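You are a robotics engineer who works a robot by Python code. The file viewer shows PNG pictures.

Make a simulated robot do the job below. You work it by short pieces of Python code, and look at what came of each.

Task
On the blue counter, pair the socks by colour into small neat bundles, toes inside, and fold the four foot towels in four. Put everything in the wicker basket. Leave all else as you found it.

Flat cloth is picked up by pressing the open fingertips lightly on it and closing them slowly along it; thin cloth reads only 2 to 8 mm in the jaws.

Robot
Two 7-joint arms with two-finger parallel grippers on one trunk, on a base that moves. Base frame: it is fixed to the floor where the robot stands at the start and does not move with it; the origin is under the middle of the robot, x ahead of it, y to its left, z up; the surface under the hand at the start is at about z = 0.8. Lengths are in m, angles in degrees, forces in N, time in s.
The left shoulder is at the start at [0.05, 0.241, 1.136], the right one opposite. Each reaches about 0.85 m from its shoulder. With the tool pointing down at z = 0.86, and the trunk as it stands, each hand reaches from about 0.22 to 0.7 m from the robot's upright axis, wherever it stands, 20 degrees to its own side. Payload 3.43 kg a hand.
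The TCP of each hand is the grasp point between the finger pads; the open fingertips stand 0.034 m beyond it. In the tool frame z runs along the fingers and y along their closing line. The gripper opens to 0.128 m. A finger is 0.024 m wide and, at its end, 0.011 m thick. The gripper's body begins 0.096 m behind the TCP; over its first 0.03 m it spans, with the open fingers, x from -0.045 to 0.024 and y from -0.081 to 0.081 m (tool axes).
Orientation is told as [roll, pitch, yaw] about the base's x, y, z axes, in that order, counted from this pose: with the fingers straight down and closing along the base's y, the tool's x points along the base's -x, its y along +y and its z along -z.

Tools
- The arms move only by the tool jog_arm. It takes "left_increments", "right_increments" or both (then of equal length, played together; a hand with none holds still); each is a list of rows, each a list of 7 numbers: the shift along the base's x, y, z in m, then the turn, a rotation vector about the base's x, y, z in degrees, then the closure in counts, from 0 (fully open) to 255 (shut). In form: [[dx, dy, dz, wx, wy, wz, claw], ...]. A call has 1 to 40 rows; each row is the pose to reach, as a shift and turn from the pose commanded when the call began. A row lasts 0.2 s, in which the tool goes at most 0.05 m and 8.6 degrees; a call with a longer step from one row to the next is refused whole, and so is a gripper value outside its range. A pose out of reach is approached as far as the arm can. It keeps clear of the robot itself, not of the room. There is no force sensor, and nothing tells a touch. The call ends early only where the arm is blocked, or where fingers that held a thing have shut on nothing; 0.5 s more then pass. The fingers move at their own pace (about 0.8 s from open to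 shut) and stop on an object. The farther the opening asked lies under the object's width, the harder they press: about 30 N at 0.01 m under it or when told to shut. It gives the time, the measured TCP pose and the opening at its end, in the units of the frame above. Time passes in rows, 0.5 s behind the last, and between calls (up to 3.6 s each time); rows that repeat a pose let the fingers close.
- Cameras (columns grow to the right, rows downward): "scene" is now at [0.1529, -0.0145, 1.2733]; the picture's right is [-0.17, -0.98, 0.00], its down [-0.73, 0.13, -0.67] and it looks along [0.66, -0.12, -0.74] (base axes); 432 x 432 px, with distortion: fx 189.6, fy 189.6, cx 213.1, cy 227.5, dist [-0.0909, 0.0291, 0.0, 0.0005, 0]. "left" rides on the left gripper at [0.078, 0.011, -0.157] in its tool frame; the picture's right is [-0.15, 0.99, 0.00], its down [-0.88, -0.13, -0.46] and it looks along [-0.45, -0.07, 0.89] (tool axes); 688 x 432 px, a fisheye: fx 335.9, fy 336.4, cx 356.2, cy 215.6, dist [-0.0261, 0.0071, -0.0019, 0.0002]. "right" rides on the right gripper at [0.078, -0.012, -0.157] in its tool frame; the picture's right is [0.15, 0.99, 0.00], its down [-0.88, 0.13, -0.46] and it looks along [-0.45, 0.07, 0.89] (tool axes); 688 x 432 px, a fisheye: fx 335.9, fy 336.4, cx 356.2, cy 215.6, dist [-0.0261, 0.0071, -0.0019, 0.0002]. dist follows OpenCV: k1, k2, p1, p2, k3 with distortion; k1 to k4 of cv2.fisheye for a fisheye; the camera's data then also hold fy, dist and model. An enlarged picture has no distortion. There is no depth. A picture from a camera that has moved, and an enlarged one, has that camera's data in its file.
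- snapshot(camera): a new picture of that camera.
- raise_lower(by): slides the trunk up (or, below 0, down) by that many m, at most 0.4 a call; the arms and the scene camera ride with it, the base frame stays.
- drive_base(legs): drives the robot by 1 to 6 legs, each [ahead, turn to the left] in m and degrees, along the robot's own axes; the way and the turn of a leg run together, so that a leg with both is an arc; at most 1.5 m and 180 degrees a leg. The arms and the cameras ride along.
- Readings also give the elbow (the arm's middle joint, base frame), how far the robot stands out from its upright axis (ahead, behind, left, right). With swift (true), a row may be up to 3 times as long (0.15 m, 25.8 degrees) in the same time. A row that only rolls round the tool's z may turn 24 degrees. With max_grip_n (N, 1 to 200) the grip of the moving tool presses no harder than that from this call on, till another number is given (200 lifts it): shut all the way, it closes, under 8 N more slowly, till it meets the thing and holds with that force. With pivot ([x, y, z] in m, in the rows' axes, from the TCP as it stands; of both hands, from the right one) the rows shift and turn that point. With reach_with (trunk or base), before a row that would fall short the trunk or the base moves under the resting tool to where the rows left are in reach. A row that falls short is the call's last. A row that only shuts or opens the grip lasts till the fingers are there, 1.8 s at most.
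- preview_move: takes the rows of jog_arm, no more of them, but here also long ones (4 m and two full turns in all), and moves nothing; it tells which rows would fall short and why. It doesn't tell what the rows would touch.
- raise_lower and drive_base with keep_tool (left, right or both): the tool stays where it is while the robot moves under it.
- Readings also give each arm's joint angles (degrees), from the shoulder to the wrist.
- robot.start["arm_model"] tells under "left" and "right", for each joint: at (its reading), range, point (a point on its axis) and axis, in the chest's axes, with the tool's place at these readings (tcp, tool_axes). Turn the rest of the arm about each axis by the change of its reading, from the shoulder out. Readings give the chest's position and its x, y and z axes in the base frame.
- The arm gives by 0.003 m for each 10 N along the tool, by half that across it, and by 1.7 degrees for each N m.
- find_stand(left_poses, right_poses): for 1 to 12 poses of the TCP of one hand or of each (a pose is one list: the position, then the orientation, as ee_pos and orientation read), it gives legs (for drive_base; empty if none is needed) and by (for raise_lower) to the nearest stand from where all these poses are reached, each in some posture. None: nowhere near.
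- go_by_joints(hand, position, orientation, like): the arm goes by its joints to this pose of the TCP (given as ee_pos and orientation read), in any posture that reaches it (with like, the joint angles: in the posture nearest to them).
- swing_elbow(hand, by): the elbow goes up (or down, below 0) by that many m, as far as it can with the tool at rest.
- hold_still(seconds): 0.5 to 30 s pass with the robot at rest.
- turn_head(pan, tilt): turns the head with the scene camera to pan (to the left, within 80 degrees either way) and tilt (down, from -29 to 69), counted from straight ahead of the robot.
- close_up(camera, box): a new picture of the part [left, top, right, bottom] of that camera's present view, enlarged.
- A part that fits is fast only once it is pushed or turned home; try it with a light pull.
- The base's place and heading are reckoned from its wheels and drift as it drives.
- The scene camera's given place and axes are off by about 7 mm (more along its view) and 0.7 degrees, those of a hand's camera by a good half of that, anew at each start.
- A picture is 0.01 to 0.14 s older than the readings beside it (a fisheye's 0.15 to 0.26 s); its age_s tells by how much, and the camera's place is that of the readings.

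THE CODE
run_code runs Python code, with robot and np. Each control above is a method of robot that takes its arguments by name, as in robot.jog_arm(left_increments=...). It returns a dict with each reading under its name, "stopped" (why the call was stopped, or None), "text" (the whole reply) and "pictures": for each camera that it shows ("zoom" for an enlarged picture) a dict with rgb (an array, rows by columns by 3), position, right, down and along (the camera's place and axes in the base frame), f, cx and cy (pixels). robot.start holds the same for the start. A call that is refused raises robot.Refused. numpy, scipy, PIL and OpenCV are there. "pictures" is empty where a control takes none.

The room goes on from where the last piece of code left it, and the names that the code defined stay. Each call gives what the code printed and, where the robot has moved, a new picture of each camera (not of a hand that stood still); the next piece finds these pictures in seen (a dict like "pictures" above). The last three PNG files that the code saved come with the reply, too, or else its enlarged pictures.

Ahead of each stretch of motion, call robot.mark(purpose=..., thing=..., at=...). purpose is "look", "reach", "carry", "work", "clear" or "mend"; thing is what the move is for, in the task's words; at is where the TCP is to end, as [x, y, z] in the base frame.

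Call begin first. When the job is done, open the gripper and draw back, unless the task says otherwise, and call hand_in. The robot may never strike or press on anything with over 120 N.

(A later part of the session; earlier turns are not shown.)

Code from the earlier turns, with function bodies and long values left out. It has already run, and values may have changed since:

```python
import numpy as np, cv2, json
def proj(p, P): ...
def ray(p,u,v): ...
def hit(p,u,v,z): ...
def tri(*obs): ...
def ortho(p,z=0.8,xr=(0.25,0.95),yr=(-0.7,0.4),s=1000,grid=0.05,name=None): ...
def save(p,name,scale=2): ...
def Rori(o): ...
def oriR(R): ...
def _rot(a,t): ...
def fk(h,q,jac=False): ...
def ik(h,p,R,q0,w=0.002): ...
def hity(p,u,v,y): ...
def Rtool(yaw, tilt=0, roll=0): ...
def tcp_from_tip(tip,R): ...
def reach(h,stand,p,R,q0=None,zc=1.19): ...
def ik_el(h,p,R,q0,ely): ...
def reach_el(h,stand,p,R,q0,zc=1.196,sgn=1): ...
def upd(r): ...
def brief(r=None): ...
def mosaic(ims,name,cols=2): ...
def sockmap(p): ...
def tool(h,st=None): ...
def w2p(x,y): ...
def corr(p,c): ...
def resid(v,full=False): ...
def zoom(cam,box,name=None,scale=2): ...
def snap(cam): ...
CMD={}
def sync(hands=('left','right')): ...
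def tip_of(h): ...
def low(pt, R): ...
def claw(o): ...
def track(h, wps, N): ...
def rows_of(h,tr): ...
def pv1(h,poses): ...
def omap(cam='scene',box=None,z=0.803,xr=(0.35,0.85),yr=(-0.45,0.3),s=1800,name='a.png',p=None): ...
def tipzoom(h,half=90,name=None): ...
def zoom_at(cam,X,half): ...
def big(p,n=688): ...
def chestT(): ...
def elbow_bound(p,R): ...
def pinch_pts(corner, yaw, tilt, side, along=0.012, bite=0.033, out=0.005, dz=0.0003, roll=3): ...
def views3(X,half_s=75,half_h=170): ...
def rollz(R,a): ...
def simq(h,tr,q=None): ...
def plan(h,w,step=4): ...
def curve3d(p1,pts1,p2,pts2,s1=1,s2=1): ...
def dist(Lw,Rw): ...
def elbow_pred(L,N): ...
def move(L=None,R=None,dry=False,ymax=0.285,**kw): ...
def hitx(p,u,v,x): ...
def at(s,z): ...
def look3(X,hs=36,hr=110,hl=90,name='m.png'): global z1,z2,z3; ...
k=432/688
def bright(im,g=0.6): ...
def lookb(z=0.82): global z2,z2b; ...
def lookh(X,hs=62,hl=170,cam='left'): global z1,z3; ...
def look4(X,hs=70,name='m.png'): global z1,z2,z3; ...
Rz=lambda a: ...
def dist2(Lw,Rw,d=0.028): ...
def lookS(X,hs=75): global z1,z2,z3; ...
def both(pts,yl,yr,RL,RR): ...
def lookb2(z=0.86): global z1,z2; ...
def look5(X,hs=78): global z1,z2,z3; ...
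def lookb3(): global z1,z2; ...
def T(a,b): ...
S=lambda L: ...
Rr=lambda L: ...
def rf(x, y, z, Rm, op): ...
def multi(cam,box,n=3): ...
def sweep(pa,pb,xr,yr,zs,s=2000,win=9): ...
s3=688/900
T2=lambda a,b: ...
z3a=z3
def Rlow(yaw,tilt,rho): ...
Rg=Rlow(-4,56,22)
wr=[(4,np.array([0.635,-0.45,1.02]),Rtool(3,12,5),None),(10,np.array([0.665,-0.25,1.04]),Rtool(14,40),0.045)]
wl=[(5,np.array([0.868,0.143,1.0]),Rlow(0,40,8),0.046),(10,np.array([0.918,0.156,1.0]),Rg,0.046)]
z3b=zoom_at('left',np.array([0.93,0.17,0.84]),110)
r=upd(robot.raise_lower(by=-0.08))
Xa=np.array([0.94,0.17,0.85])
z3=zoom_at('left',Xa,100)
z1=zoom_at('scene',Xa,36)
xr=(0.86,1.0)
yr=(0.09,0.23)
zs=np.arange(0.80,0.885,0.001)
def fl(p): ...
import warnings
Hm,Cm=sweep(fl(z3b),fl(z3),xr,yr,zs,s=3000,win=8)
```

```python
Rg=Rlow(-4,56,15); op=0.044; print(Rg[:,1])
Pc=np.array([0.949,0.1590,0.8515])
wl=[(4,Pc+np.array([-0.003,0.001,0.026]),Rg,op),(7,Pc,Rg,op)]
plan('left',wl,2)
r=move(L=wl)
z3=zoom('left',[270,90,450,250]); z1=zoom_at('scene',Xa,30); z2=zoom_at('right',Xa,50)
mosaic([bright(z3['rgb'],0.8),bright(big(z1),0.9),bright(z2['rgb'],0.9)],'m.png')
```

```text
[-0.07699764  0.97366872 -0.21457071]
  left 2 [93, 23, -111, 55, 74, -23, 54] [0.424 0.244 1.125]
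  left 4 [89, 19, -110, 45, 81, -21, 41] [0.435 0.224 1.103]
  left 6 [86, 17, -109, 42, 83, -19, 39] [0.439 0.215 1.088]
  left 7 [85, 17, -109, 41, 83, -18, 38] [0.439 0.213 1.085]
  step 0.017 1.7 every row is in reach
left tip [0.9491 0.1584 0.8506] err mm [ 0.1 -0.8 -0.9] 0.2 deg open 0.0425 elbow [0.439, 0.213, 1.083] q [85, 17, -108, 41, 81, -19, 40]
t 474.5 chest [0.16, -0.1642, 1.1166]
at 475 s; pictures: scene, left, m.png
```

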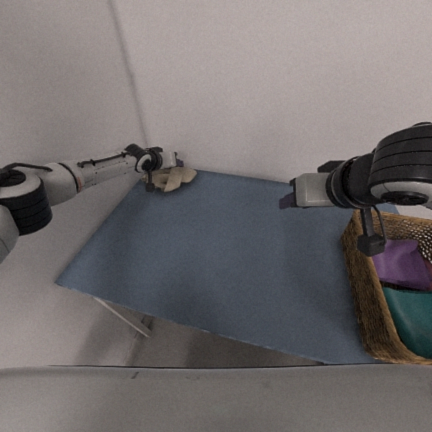

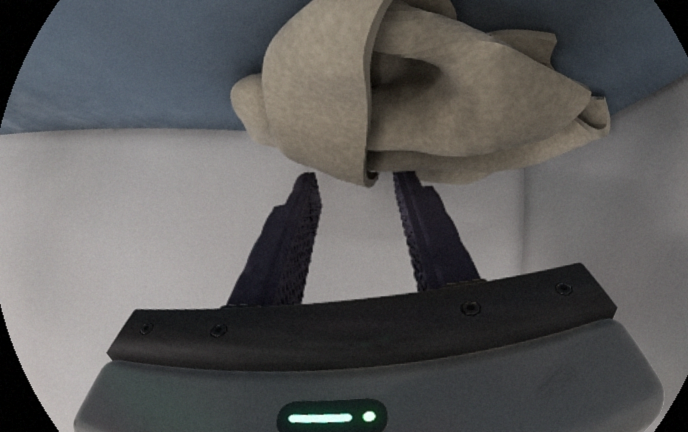

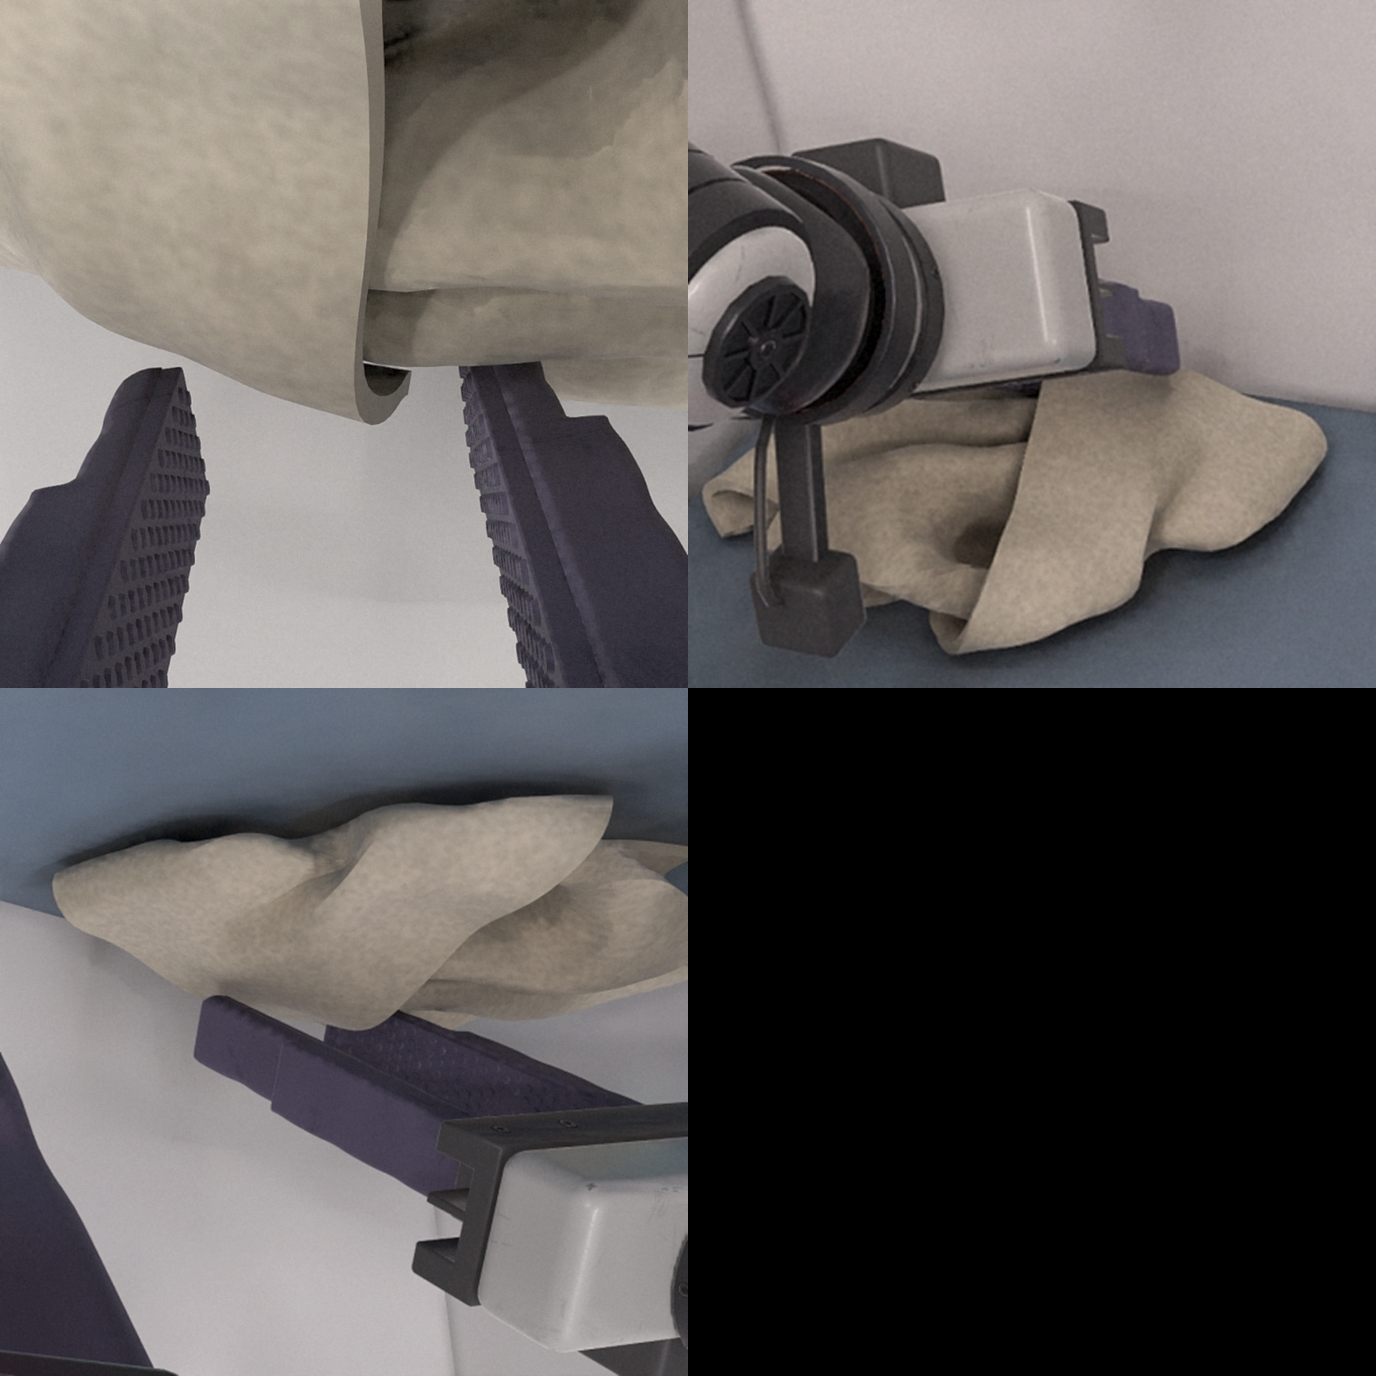

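```python
print(proj(z3,np.array([0.9547,0.1718,0.8555])), z3['position'])
for uv in[(410,370),(372,423),(465,366),(180,368),(190,352),(100,325),(280,395)]: print(uv,hitx(z3,*uv,0.95).round(4),hitx(z3,*uv,0.92).round(4))
p,Rm=tool('left'); tp=p+0.034*Rm[:,2]
for s_ in(1,-1):
    c=tp+s_*0.02125*Rm[:,1]+0.012*Rm[:,0]; print(c.round(4),proj(z3,c),proj(z2,c))
```

```text
[403.72947155 448.46698724] [0.74889115 0.16323235 0.89407261]
(410, 370) [0.95   0.1715 0.8425] [0.92   0.1702 0.8502]
(372, 423) [0.95   0.1657 0.8524] [0.92   0.1654 0.8587]
(465, 366) [0.95   0.1809 0.8409] [0.92   0.1783 0.8489]
(180, 368) [0.95   0.1317 0.8459] [0.92   0.1364 0.853 ]
(190, 352) [0.95   0.1331 0.8429] [0.92   0.1376 0.8505]
(100, 325) [0.95   0.1169 0.8395] [0.92   0.1238 0.8476]
(280, 395) [0.95   0.1494 0.849 ] [0.92   0.1515 0.8557]
[0.9408 0.1764 0.8365] [446.05653844 323.72215736] [317.69584342 294.1341694 ]
[0.9442 0.135  0.8455] [195.40371944 359.15542787] [221.16120652 298.34307879]
at 475 s; pictures: none, as the robot has not moved
```

```python
Rg2=Rlow(-4,56,2)
PL=Pc+op/2*Rg[:,1]+np.array([-0.001,0,0.0])
Pc2=PL-op/2*Rg2[:,1]; Pc3=Pc2-0.017*Rg2[:,1]
print(Pc2,Pc3)
wl=[(2,Pc2,Rg2,op),(8,Pc3,Rg2,0.0),(10,Pc3,Rg2,0.0)]
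plan('left',wl,2)
r=move(L=wl)
z3=zoom('left',[270,90,450,250]); z1=zoom_at('scene',Xa,30); z2=zoom_at('right',Xa,50)
mosaic([bright(z3['rgb'],0.8),bright(z2['rgb'],0.9)],'m.png')
```

```text
[0.94520064 0.15845772 0.84741597] [0.94434646 0.14148632 0.84790783]
  left 2 [85, 17, -110, 43, 80, -18, 29] [0.438 0.217 1.086]
  left 4 [86, 17, -111, 44, 78, -18, 32] [0.438 0.216 1.087]
  left 6 [86, 17, -112, 45, 75, -18, 36] [0.439 0.214 1.089]
  left 8 [86, 17, -112, 45, 74, -18, 37] [0.44  0.213 1.09 ]
  left 10 [86, 17, -112, 45, 74, -18, 37] [0.44  0.213 1.09 ]
  step 0.004 6.5 every row is in reach
left tip [0.9449 0.1408 0.8468] err mm [ 0.5 -0.6 -1.2] 0.3 deg open 0.004 elbow [0.441, 0.211, 1.091] q [87, 16, -114, 45, 76, -17, 37]
t 476.9 chest [0.16, -0.1642, 1.1154]
at 477 s; pictures: scene, left, m.png
```

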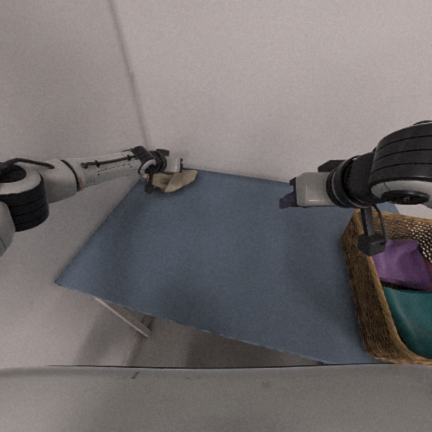

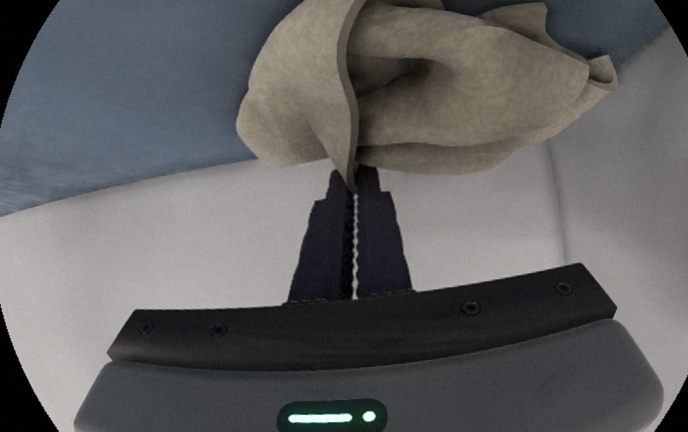

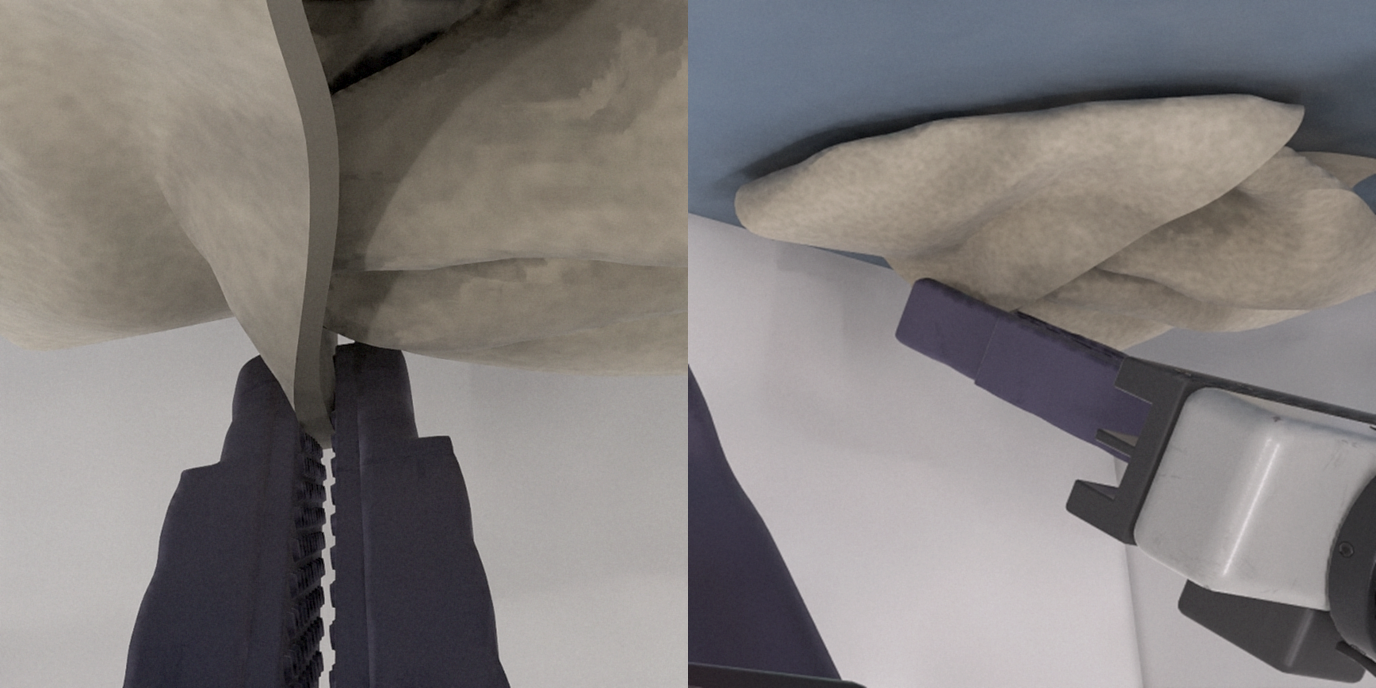

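```python
robot.mark(purpose='carry',thing='beige foot towel',at=[0.715,-0.06,1.23])
r=upd(robot.raise_lower(by=0.08)); sync(); print(r['chest position'],tip_of('left'),tip_of('right'),r['left_opening'],CMD['left']['o'])
wl=[(5,np.array([0.905,0.085,1.05]),Rtool(2,52,0),None),(11,np.array([0.81,-0.005,1.17]),Rtool(14,48,0),None),(16,np.array([0.74,-0.05,1.215]),Rtool(25,45,0),None)]
plan('left',wl,2); move(L=wl,dry=True)
```

```text
[0.1601, -0.1641, 1.1957] [0.9448579  0.14117641 0.92646265] [ 0.66496146 -0.24892386  1.03961638] 0.004 0.0
  left 2 [92, 17, -115, 52, 69, -25, 48] [0.439 0.217 1.2  ]
  left 4 [101, 18, -114, 63, 67, -36, 55] [0.433 0.22  1.246]
  left 6 [108, 17, -113, 69, 69, -46, 60] [0.428 0.212 1.281]
  left 8 [114, 14, -111, 74, 72, -56, 67] [0.422 0.198 1.315]
  left 10 [120, 11, -108, 77, 75, -65, 72] [0.415 0.178 1.344]
  left 12 [124, 8, -106, 78, 79, -73, 77] [0.408 0.158 1.366]
  left 14 [128, 4, -104, 79, 84, -81, 82] [0.4   0.136 1.385]
  left 16 [130, 1, -103, 76, 87, -86, 85] [0.398 0.117 1.392]
  step 0.038 2.3 every row is in reach
left elbow y bound 0.231, predicted+margin 0.231 at row 4, hand ext 0.231
left rows 16 max step 0.038 m 2.3 deg
preview: every row is in reach
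at 478 s; pictures: scene, right, left
```

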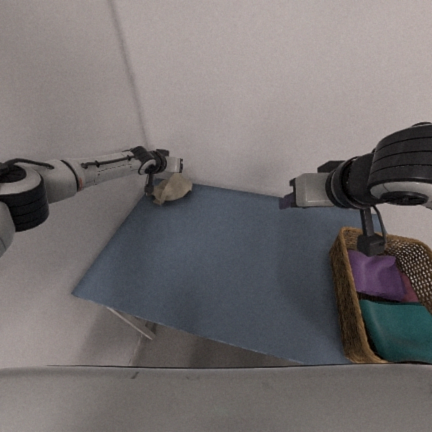

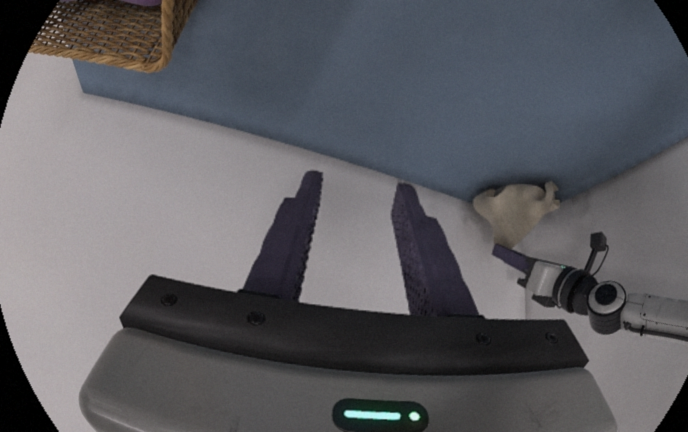

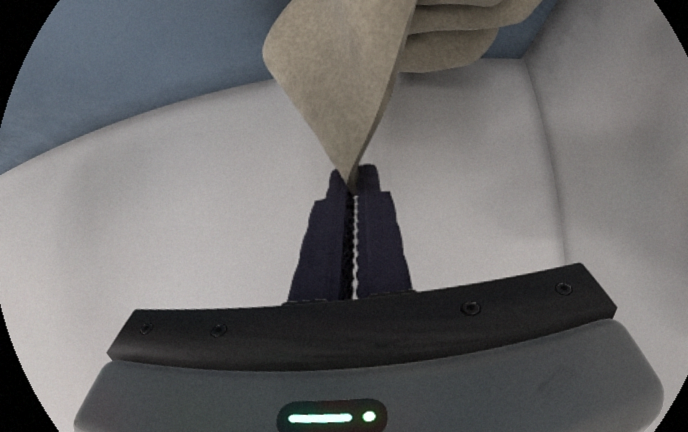

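```python
r=move(L=wl)
Xh=np.array([0.73,-0.05,1.03])
z1=zoom_at('scene',Xh,85); z2=zoom_at('right',Xh,215)
mosaic([bright(big(z1),0.9),bright(z2['rgb'],0.9)],'m.png')
```

```text
left tip [ 0.7393 -0.0506  1.2149] err mm [-0.7 -0.6 -0.1] 0.2 deg open 0.004 elbow [0.398, 0.117, 1.391] q [130, 1, -102, 76, 86, -86, 86]
t 482.2 chest [0.1601, -0.1641, 1.1954]
at 483 s; pictures: scene, left, m.png
```

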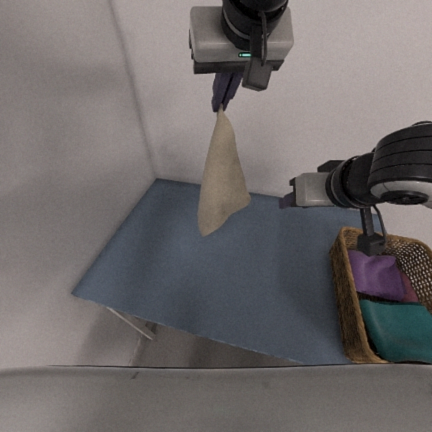

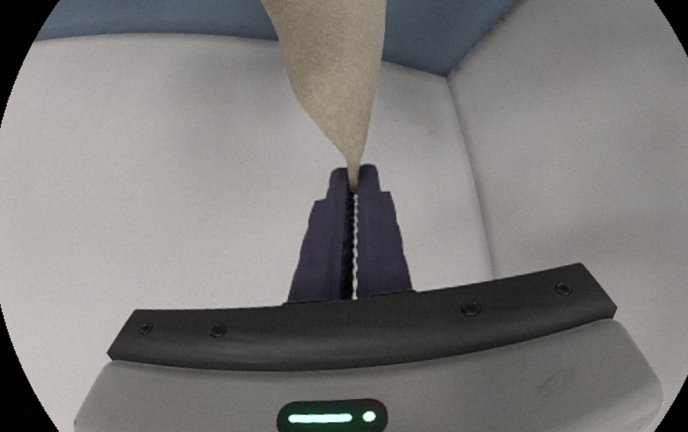

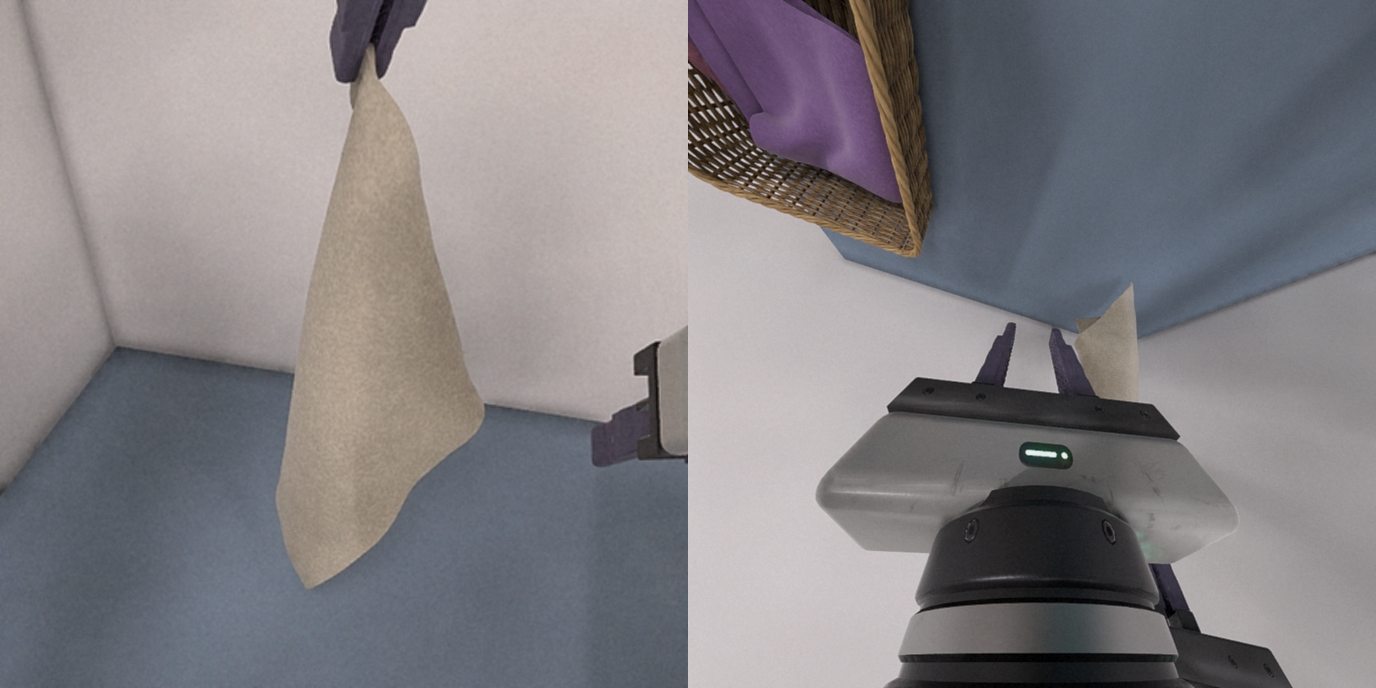

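```python
z1=zoom_at('scene',Xh,80); z2=zoom('right',[380,130,560,310]); z3=zoom('left',[220,0,440,220])
mosaic([bright(big(z1),0.9),bright(z2['rgb'],0.9),bright(z3['rgb'],0.9)],'m.png')
```

```text
at 487 s; pictures: m.png
```

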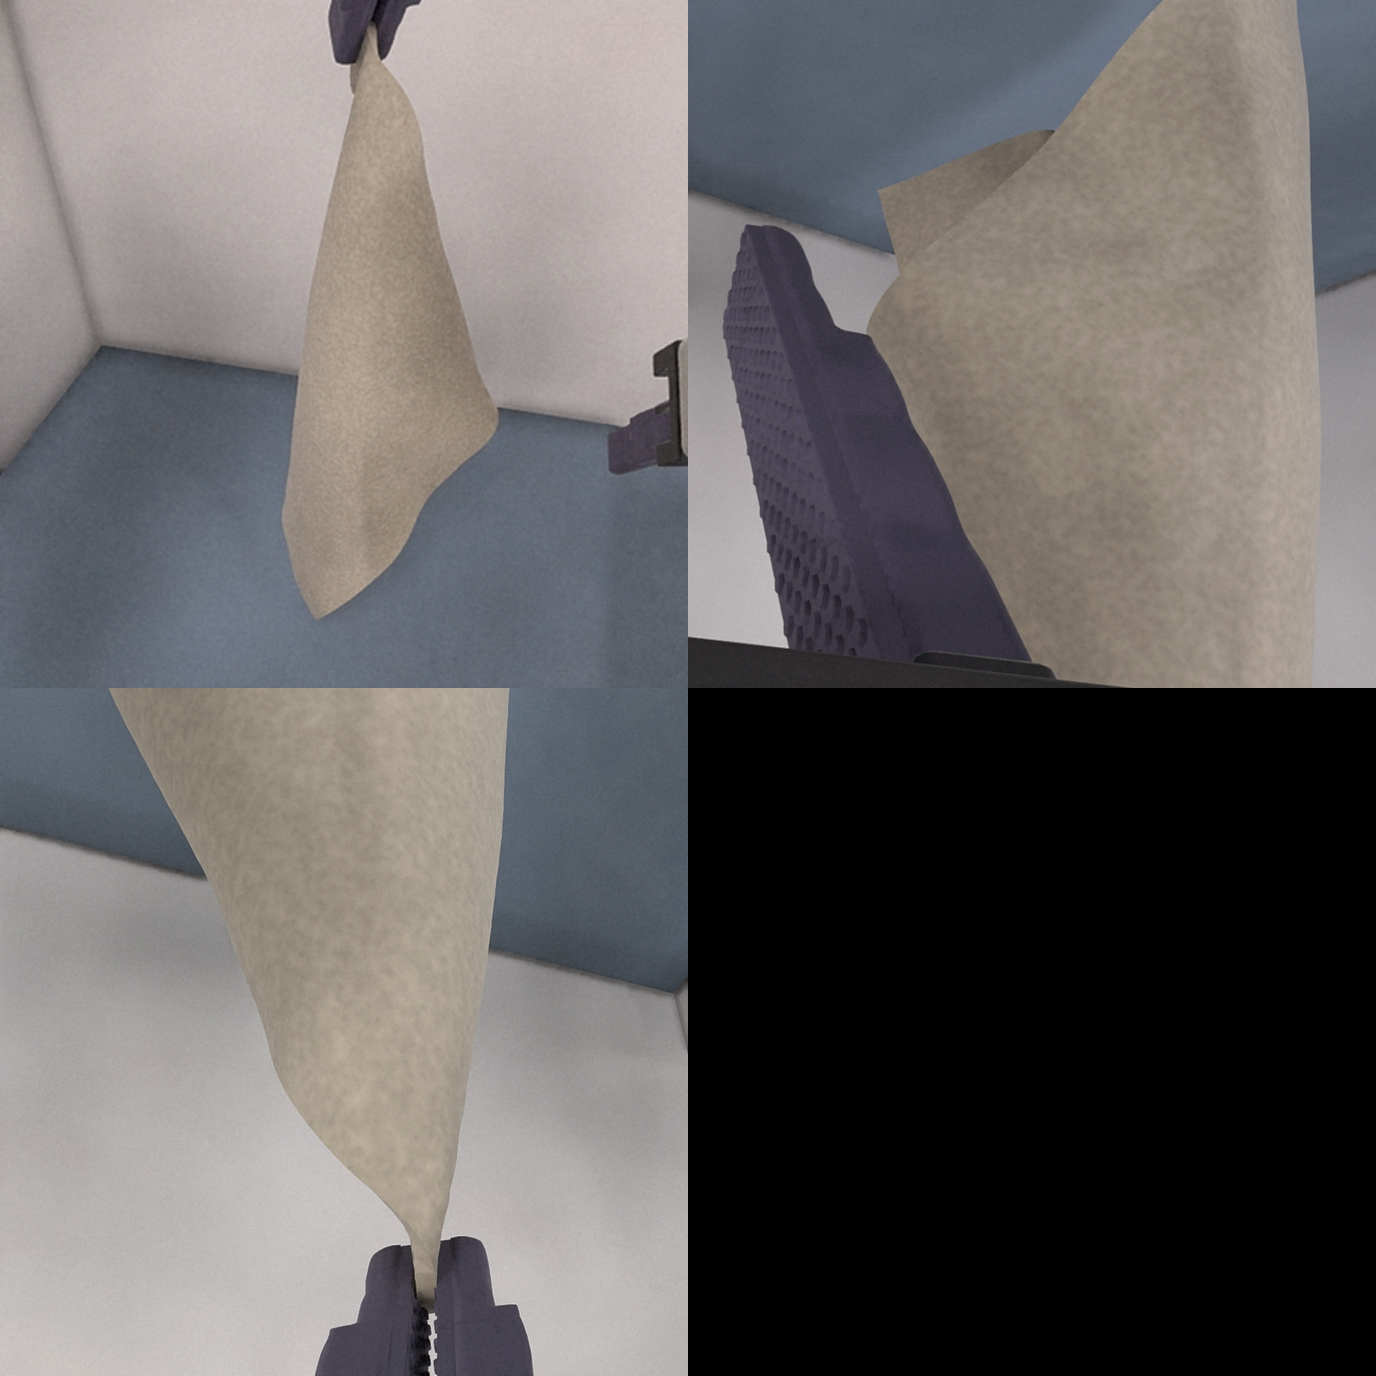

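```python
G=tip_of('left')
def onray(p,u,v,ds):
    w=ray(p,u,v)
    for d in ds:
        X=p['position']+d*w; print('   ',X.round(3),'dist to grip %.3f'%np.linalg.norm(X-G), 'scene px',(proj(z1,X)/k).round(0))
print(G,z2['position']); print('corner'); onray(z2,878-688,190,np.arange(0.30,0.48,0.02))
print('edge up'); onray(z2,897-688,272,np.arange(0.34,0.46,0.03))
print('bulge',tri((z1,497*k,420*k),(z2,868-688,325)))
zb=zoom('right',[440,80,560,200]); mosaic([bright(zb['rgb'],0.9)],'m.png')
```

```text
[ 0.74  -0.05   1.215] [ 0.48855436 -0.30827279  1.13373298]
corner
    [ 0.701 -0.163  0.98 ] dist to grip 0.264 scene px [501. 466.]
    [ 0.715 -0.153  0.969] dist to grip 0.268 scene px [486. 461.]
    [ 0.729 -0.144  0.959] dist to grip 0.273 scene px [472. 457.]
    [ 0.743 -0.134  0.949] dist to grip 0.279 scene px [459. 452.]
    [ 0.758 -0.124  0.938] dist to grip 0.287 scene px [447. 448.]
    [ 0.772 -0.115  0.928] dist to grip 0.296 scene px [435. 445.]
    [ 0.786 -0.105  0.918] dist to grip 0.306 scene px [424. 441.]
    [ 0.8   -0.095  0.908] dist to grip 0.317 scene px [413. 438.]
    [ 0.814 -0.086  0.897] dist to grip 0.328 scene px [404. 435.]
edge up
    [ 0.736 -0.132  0.981] dist to grip 0.248 scene px [461. 424.]
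    [ 0.758 -0.117  0.968] dist to grip 0.256 scene px [441. 417.]
    [ 0.78  -0.101  0.955] dist to grip 0.268 scene px [422. 410.]
    [ 0.802 -0.085  0.941] dist to grip 0.283 scene px [405. 403.]
bulge (array([ 0.71431503, -0.15548081,  1.01080025]), [0.002867837738705739, 0.0028678377387057583])
at 490 s; pictures: m.png
```

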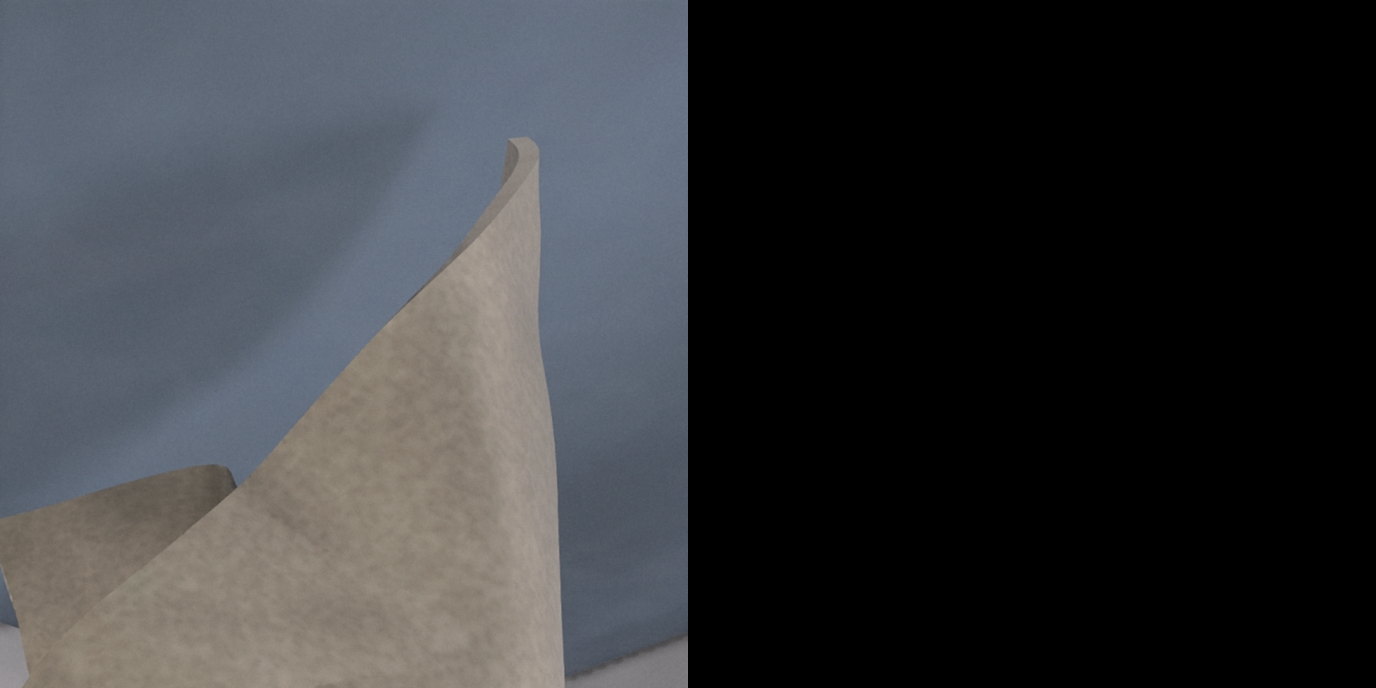

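```python
for L_ in (0.29,0.30,0.31):
    w_=ray(z2,878-688,190); ds=np.arange(0.3,0.6,0.001); Xs=z2['position']+ds[:,None]*w_; Cn=Xs[np.argmin(abs(np.linalg.norm(Xs-G,axis=1)-L_))]
    for uv in[(960-688,158),(1045-688,130)]:
        w_=ray(z2,*uv); Xs=z2['position']+ds[:,None]*w_; e=(Xs-Cn)@(G-Cn)/L_; X=Xs[np.argmin(abs(e))]
        print(L_,Cn.round(3),X.round(3),'yaw %.0f'%np.degrees(np.arctan2(*(X-Cn)[[1,0]])),'len %.3f'%np.linalg.norm(X-Cn))
```

```text
0.29 [ 0.763 -0.121  0.935] [ 0.74  -0.103  0.928] yaw 142 len 0.029
0.29 [ 0.763 -0.121  0.935] [ 0.72  -0.084  0.922] yaw 138 len 0.058
0.3 [ 0.778 -0.11   0.923] [ 0.754 -0.091  0.917] yaw 141 len 0.031
0.3 [ 0.778 -0.11   0.923] [ 0.734 -0.07   0.91 ] yaw 138 len 0.061
0.31 [ 0.792 -0.101  0.914] [ 0.767 -0.081  0.906] yaw 140 len 0.032
0.31 [ 0.792 -0.101  0.914] [ 0.746 -0.059  0.899] yaw 137 len 0.064
at 490 s; pictures: none, as the robot has not moved
```

```python
wl=[(7,np.array([0.755,-0.052,1.228]),Rtool(-24,42,6),None),(14,np.array([0.77,-0.055,1.238]),Rtool(-72,38,15),None)]
wr=[(14,np.array([0.657,-0.192,1.02]),Rtool(35,48),0.045)]
plan('left',wl,2); plan('right',wr,4); move(wl,wr,dry=True)
```

```text
left 2 [129, 8, -100, 83, 86, -79, 73] [0.392 0.157 1.388]
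  left 4 [127, 14, -98, 85, 87, -73, 58] [0.388 0.19  1.377]
  left 6 [124, 19, -94, 84, 91, -69, 39] [0.387 0.213 1.361]
  left 8 [120, 21, -91, 80, 97, -67, 18] [0.391 0.227 1.345]
  left 10 [117, 22, -87, 74, 102, -67, -3] [0.398 0.23  1.329]
  left 12 [114, 20, -82, 65, 108, -71, -25] [0.409 0.222 1.317]
  left 14 [112, 15, -79, 53, 113, -78, -46] [0.422 0.201 1.311]
  step 0.005 7.0 every row is in reach
  right 4 [74, 55, -62, 138, 54, -91, 67] [ 0.493 -0.589  1.15 ]
  right 8 [71, 55, -64, 139, 51, -86, 64] [ 0.491 -0.589  1.142]
  right 12 [69, 55, -65, 139, 48, -80, 60] [ 0.486 -0.592  1.135]
  right 14 [68, 57, -65, 140, 47, -75, 57] [ 0.479 -0.6    1.135]
  step 0.006 1.6 every row is in reach
left elbow y bound 0.230, predicted+margin 0.230 at row 9, hand ext 0.126
left rows 14 max step 0.005 m 7.0 deg
right rows 14 max step 0.006 m 1.6 deg
preview: every row is in reach
at 493 s; pictures: scene
```

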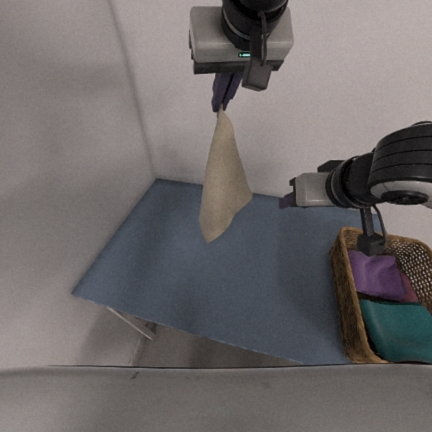

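```python
robot.mark(purpose='reach',thing='beige foot towel',at=[0.69,-0.09,0.96])
r=move(wl,wr)
```

```text
left tip [ 0.7693 -0.0553  1.2385] err mm [-0.9 -0.4  0.4] 0.4 deg open 0.0036 elbow [0.421, 0.203, 1.311] q [112, 16, -79, 54, 113, -78, -45]
right tip [ 0.6567 -0.192   1.0209] err mm [-0.3 -0.   0.9] 0.3 deg open 0.0457 elbow [0.479, -0.6, 1.133] q [67, 57, -64, 140, 47, -76, 56]
t 496.4 chest [0.1599, -0.1641, 1.1958]
at 496 s; pictures: scene, right, left
```

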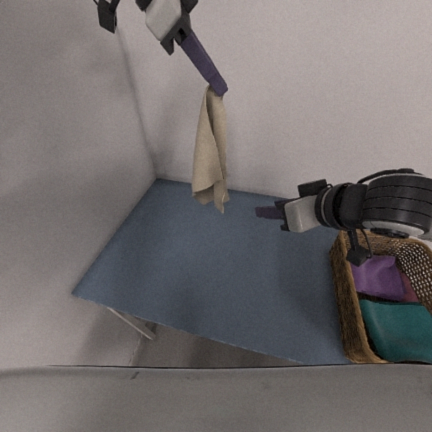

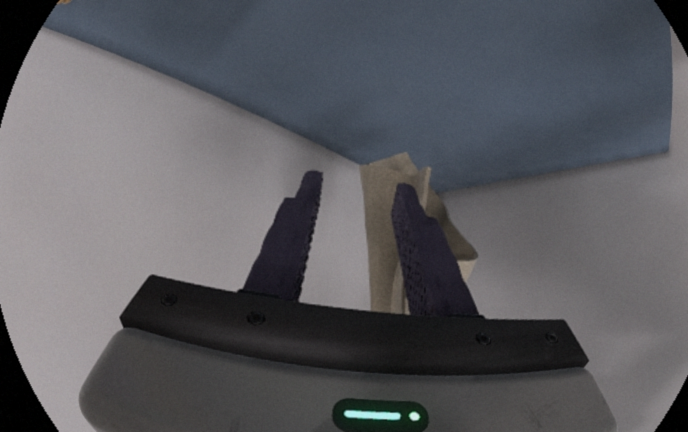

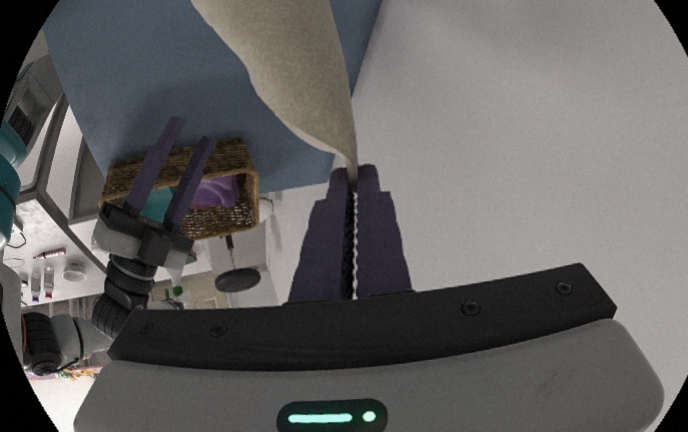

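```python
Xh=np.array([0.73,-0.07,0.98])
z1=zoom_at('scene',Xh,62); z2=zoom('right',[320,60,540,280])
mosaic([bright(big(z1),0.9),bright(z2['rgb'],0.9)],'m.png')
```

```text
at 499 s; pictures: m.png
```

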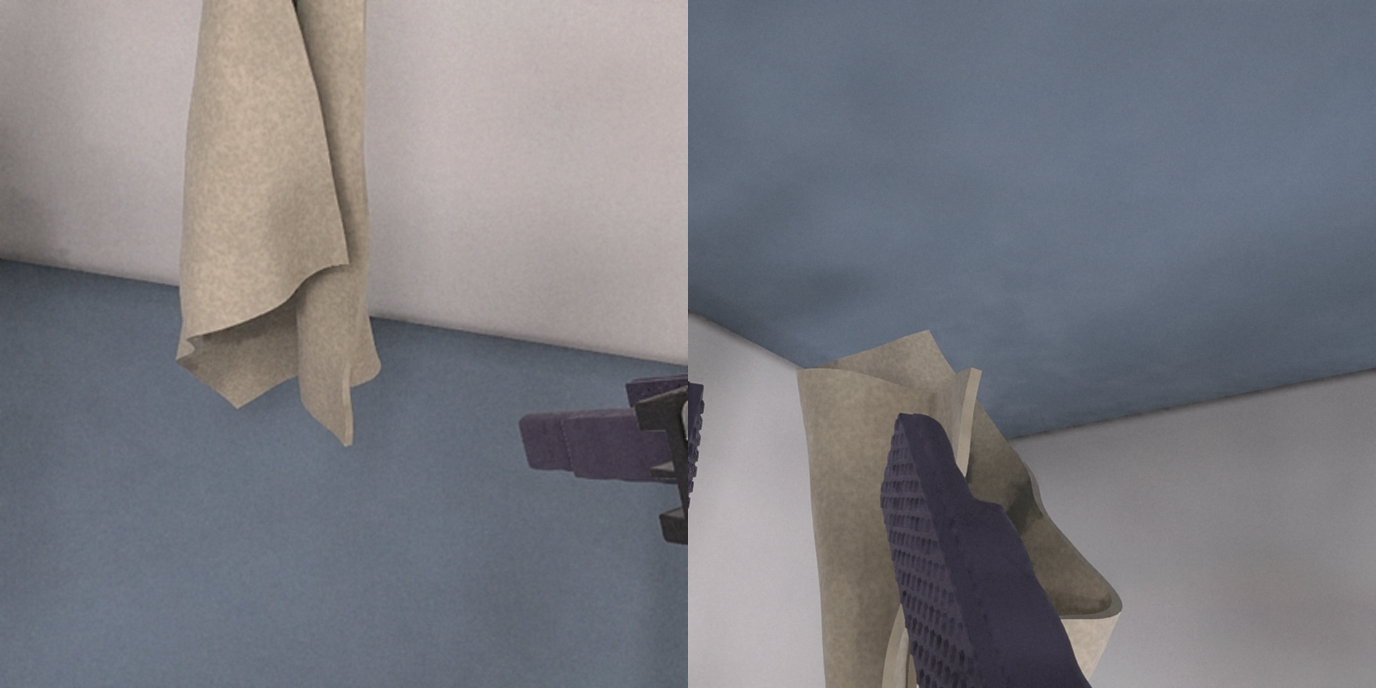

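```python
G=tip_of('left')
def T3(a,b):
    X,e=tri((z1,a[0]*k,a[1]*k),(z2,b[0]-688,b[1])); return X.round(3).tolist(),round(e[0],4),'d %.3f'%np.linalg.norm(X-G)
print('long corner',T3((349,445),(974,368))); print('bottom',T3((237,408),(929,330))); print('right fold',T3((378,375),(798,369))); print('left fold',T3((188,338),(1120,608)))
z1=zoom_at('scene',np.array([0.72,-0.07,0.97]),30); z2=zoom('right',[350,130,490,270])
mosaic([bright(big(z1),0.9),bright(z2['rgb'],0.9)],'m.png')
```

```text
long corner ([0.691, -0.081, 0.951], 0.0001, 'd 0.298')
bottom ([0.795, 0.01, 0.868], 0.0005, 'd 0.377')
right fold ([0.783, -0.086, 0.928], 0.0036, 'd 0.312')
left fold ([0.675, -0.002, 1.026], 0.0012, 'd 0.238')
at 502 s; pictures: m.png
```

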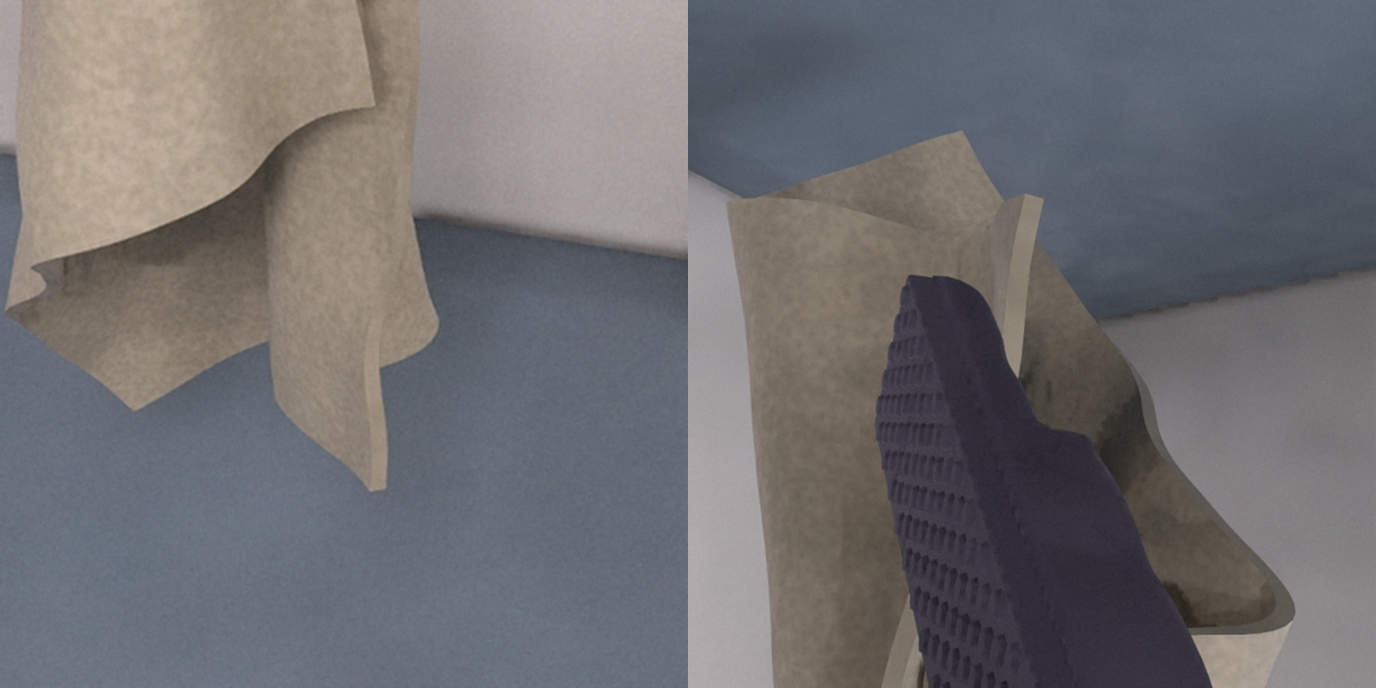

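```python
print('long corner',T3((378,490),(1034,196))); print('bottom',T3((136,410),(962,131)))
Rr=lambda L:[(a-688,b) for a,b in L]
print('lower edge'); _=curve3d(z1,[(368,490),(340,458),(305,428),(277,402)],z2,Rr([(1025,194),(1005,201),(985,226),(955,235),(900,220)]),k,1)
print('up edge'); _=curve3d(z1,[(378,490),(377,440),(372,380),(374,330)],z2,Rr([(1034,196),(1026,240),(1018,300),(1012,370),(990,440)]),k,1)
print('short corner'); 
for d in np.arange(0.44,0.52,0.01):
    X=z1['position']+d*ray(z1,375*k,106*k); print(X.round(3),round(np.linalg.norm(X-G),3),proj(z2,X).round(0)+[688,0])
```

```text
long corner ([0.691, -0.083, 0.952], 0.0003, 'd 0.298')
bottom ([0.794, 0.008, 0.869], 0.0004, 'd 0.375')
lower edge
   (368, 490) [ 0.695 -0.08   0.949] 0.0012
   (340, 458) [ 0.708 -0.071  0.944] 0.0
   (305, 428) [ 0.722 -0.059  0.94 ] 0.0
   (277, 402) [ 0.734 -0.049  0.937] 0.0
up edge
   (378, 490) [ 0.691 -0.083  0.952] 0.0003
   (377, 440) [ 0.694 -0.082  0.966] 0.0
   (372, 380) [ 0.697 -0.079  0.983] 0.0001
   (374, 330) [ 0.7   -0.079  0.997] 0.0
short corner
[ 0.659 -0.082  1.09 ] 0.187 [1148.  898.]
[ 0.667 -0.08   1.084] 0.187 [1112.  860.]
[ 0.675 -0.079  1.079] 0.187 [1079.  823.]
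[ 0.683 -0.078  1.073] 0.188 [1048.  789.]
[ 0.691 -0.077  1.067] 0.19 [1018.  757.]
[ 0.699 -0.076  1.061] 0.191 [990. 726.]
[ 0.707 -0.075  1.056] 0.194 [964. 698.]
[ 0.715 -0.074  1.05 ] 0.197 [939. 670.]
[ 0.724 -0.073  1.044] 0.2 [915. 644.]
at 502 s; pictures: none, as the robot has not moved
```

```python
Rq=Rtool(38,75); Cq=np.array([0.691,-0.083,0.951]); el=np.array([0.043,0.034,-0.014]); el/=np.linalg.norm(el); eu=np.array([0.009,0.004,0.045]); eu/=np.linalg.norm(eu)
Tq=Cq+0.030*el+0.0135*eu; print(Tq)
wr=[(6,Tq-0.055*Rq[:,2],Rtool(38,72),0.042),(10,Tq,Rq,0.042)]
plan('right',wr,2)
```

```text
[ 0.7164382  -0.06379934  0.95676438]
  right 2 [60, 57, -67, 142, 30, -69, 61] [ 0.47 -0.6   1.11]
  right 4 [52, 50, -72, 138, 9, -65, 66] [ 0.473 -0.575  1.069]
  right 6 [45, 44, -74, 131, -10, -58, 70] [ 0.465 -0.554  1.032]
  right 8 [45, 40, -74, 124, -12, -55, 71] [ 0.472 -0.534  1.022]
  right 10 [45, 38, -74, 119, -14, -51, 72] [ 0.475 -0.523  1.018]
  step 0.025 4.0 every row is in reach
at 502 s; pictures: scene
```

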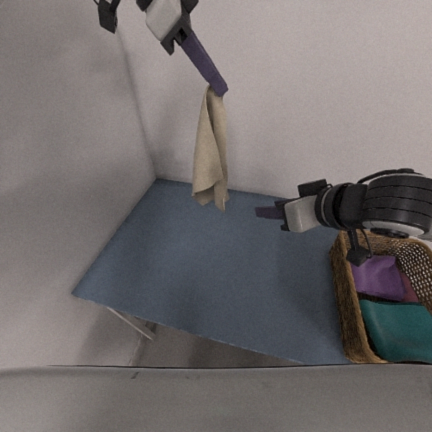

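```python
robot.mark(purpose='reach',thing='beige foot towel',at=(Tq-0.034*Rq[:,2]).round(3).tolist())
r=move(R=wr)
z1=zoom_at('scene',np.array([0.71,-0.07,0.97]),30); z2=zoom('right',[270,90,450,270])
mosaic([bright(big(z1),0.9),bright(z2['rgb'],0.9)],'m.png')
```

```text
right tip [ 0.7163 -0.0637  0.9576] err mm [-0.2  0.1  0.7] 0.3 deg open 0.0428 elbow [0.474, -0.523, 1.016] q [44, 38, -74, 119, -14, -52, 72]
t 504.2 chest [0.1601, -0.1642, 1.1955]
at 504 s; pictures: scene, right, m.png
```

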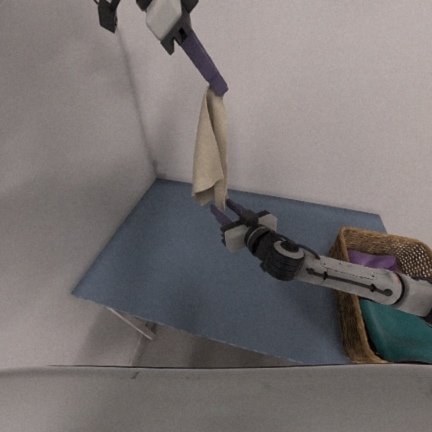

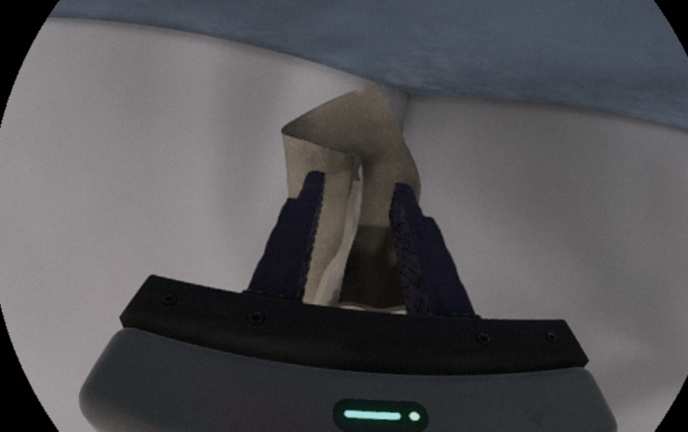

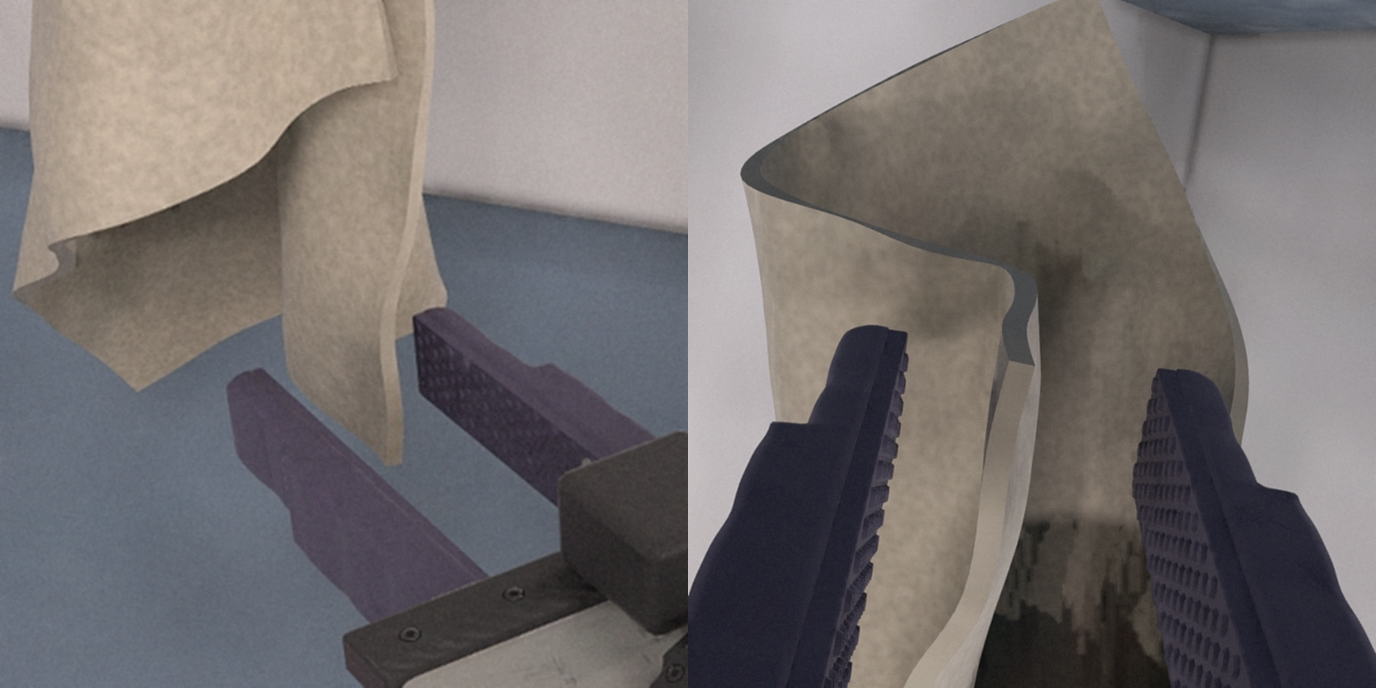

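```python
X,e=tri((z1,393*k,465*k),(z2,1020-688,363)); p,Rm=tool('right'); d=Rm.T@(X-(p+0.034*Rm[:,2])); print(X.round(3),e,'in tool frame',d.round(4))
assert -0.04<d[2]<-0.02 and 0.0<d[0]<0.025
r=move(R=[(1,Tq,Rq,0.0),(2,Tq,Rq,0.0)])
z1=zoom_at('scene',np.array([0.71,-0.07,0.97]),30); z2=zoom('right',[270,90,450,270])
mosaic([bright(big(z1),0.9),bright(z2['rgb'],0.9)],'m.png')
```

```text
[ 0.696 -0.083  0.947] [0.00011369706746214858, 0.00011369706746199249] in tool frame [ 0.0173 -0.0028 -0.0246]
right tip [ 0.7164 -0.0637  0.9576] err mm [-0.1  0.1  0.7] 0.3 deg open 0.0029 elbow [0.474, -0.523, 1.016] q [44, 38, -74, 119, -14, -52, 72]
t 505.4 chest [0.16, -0.1642, 1.1955]
at 505 s; pictures: scene, right, m.png
```

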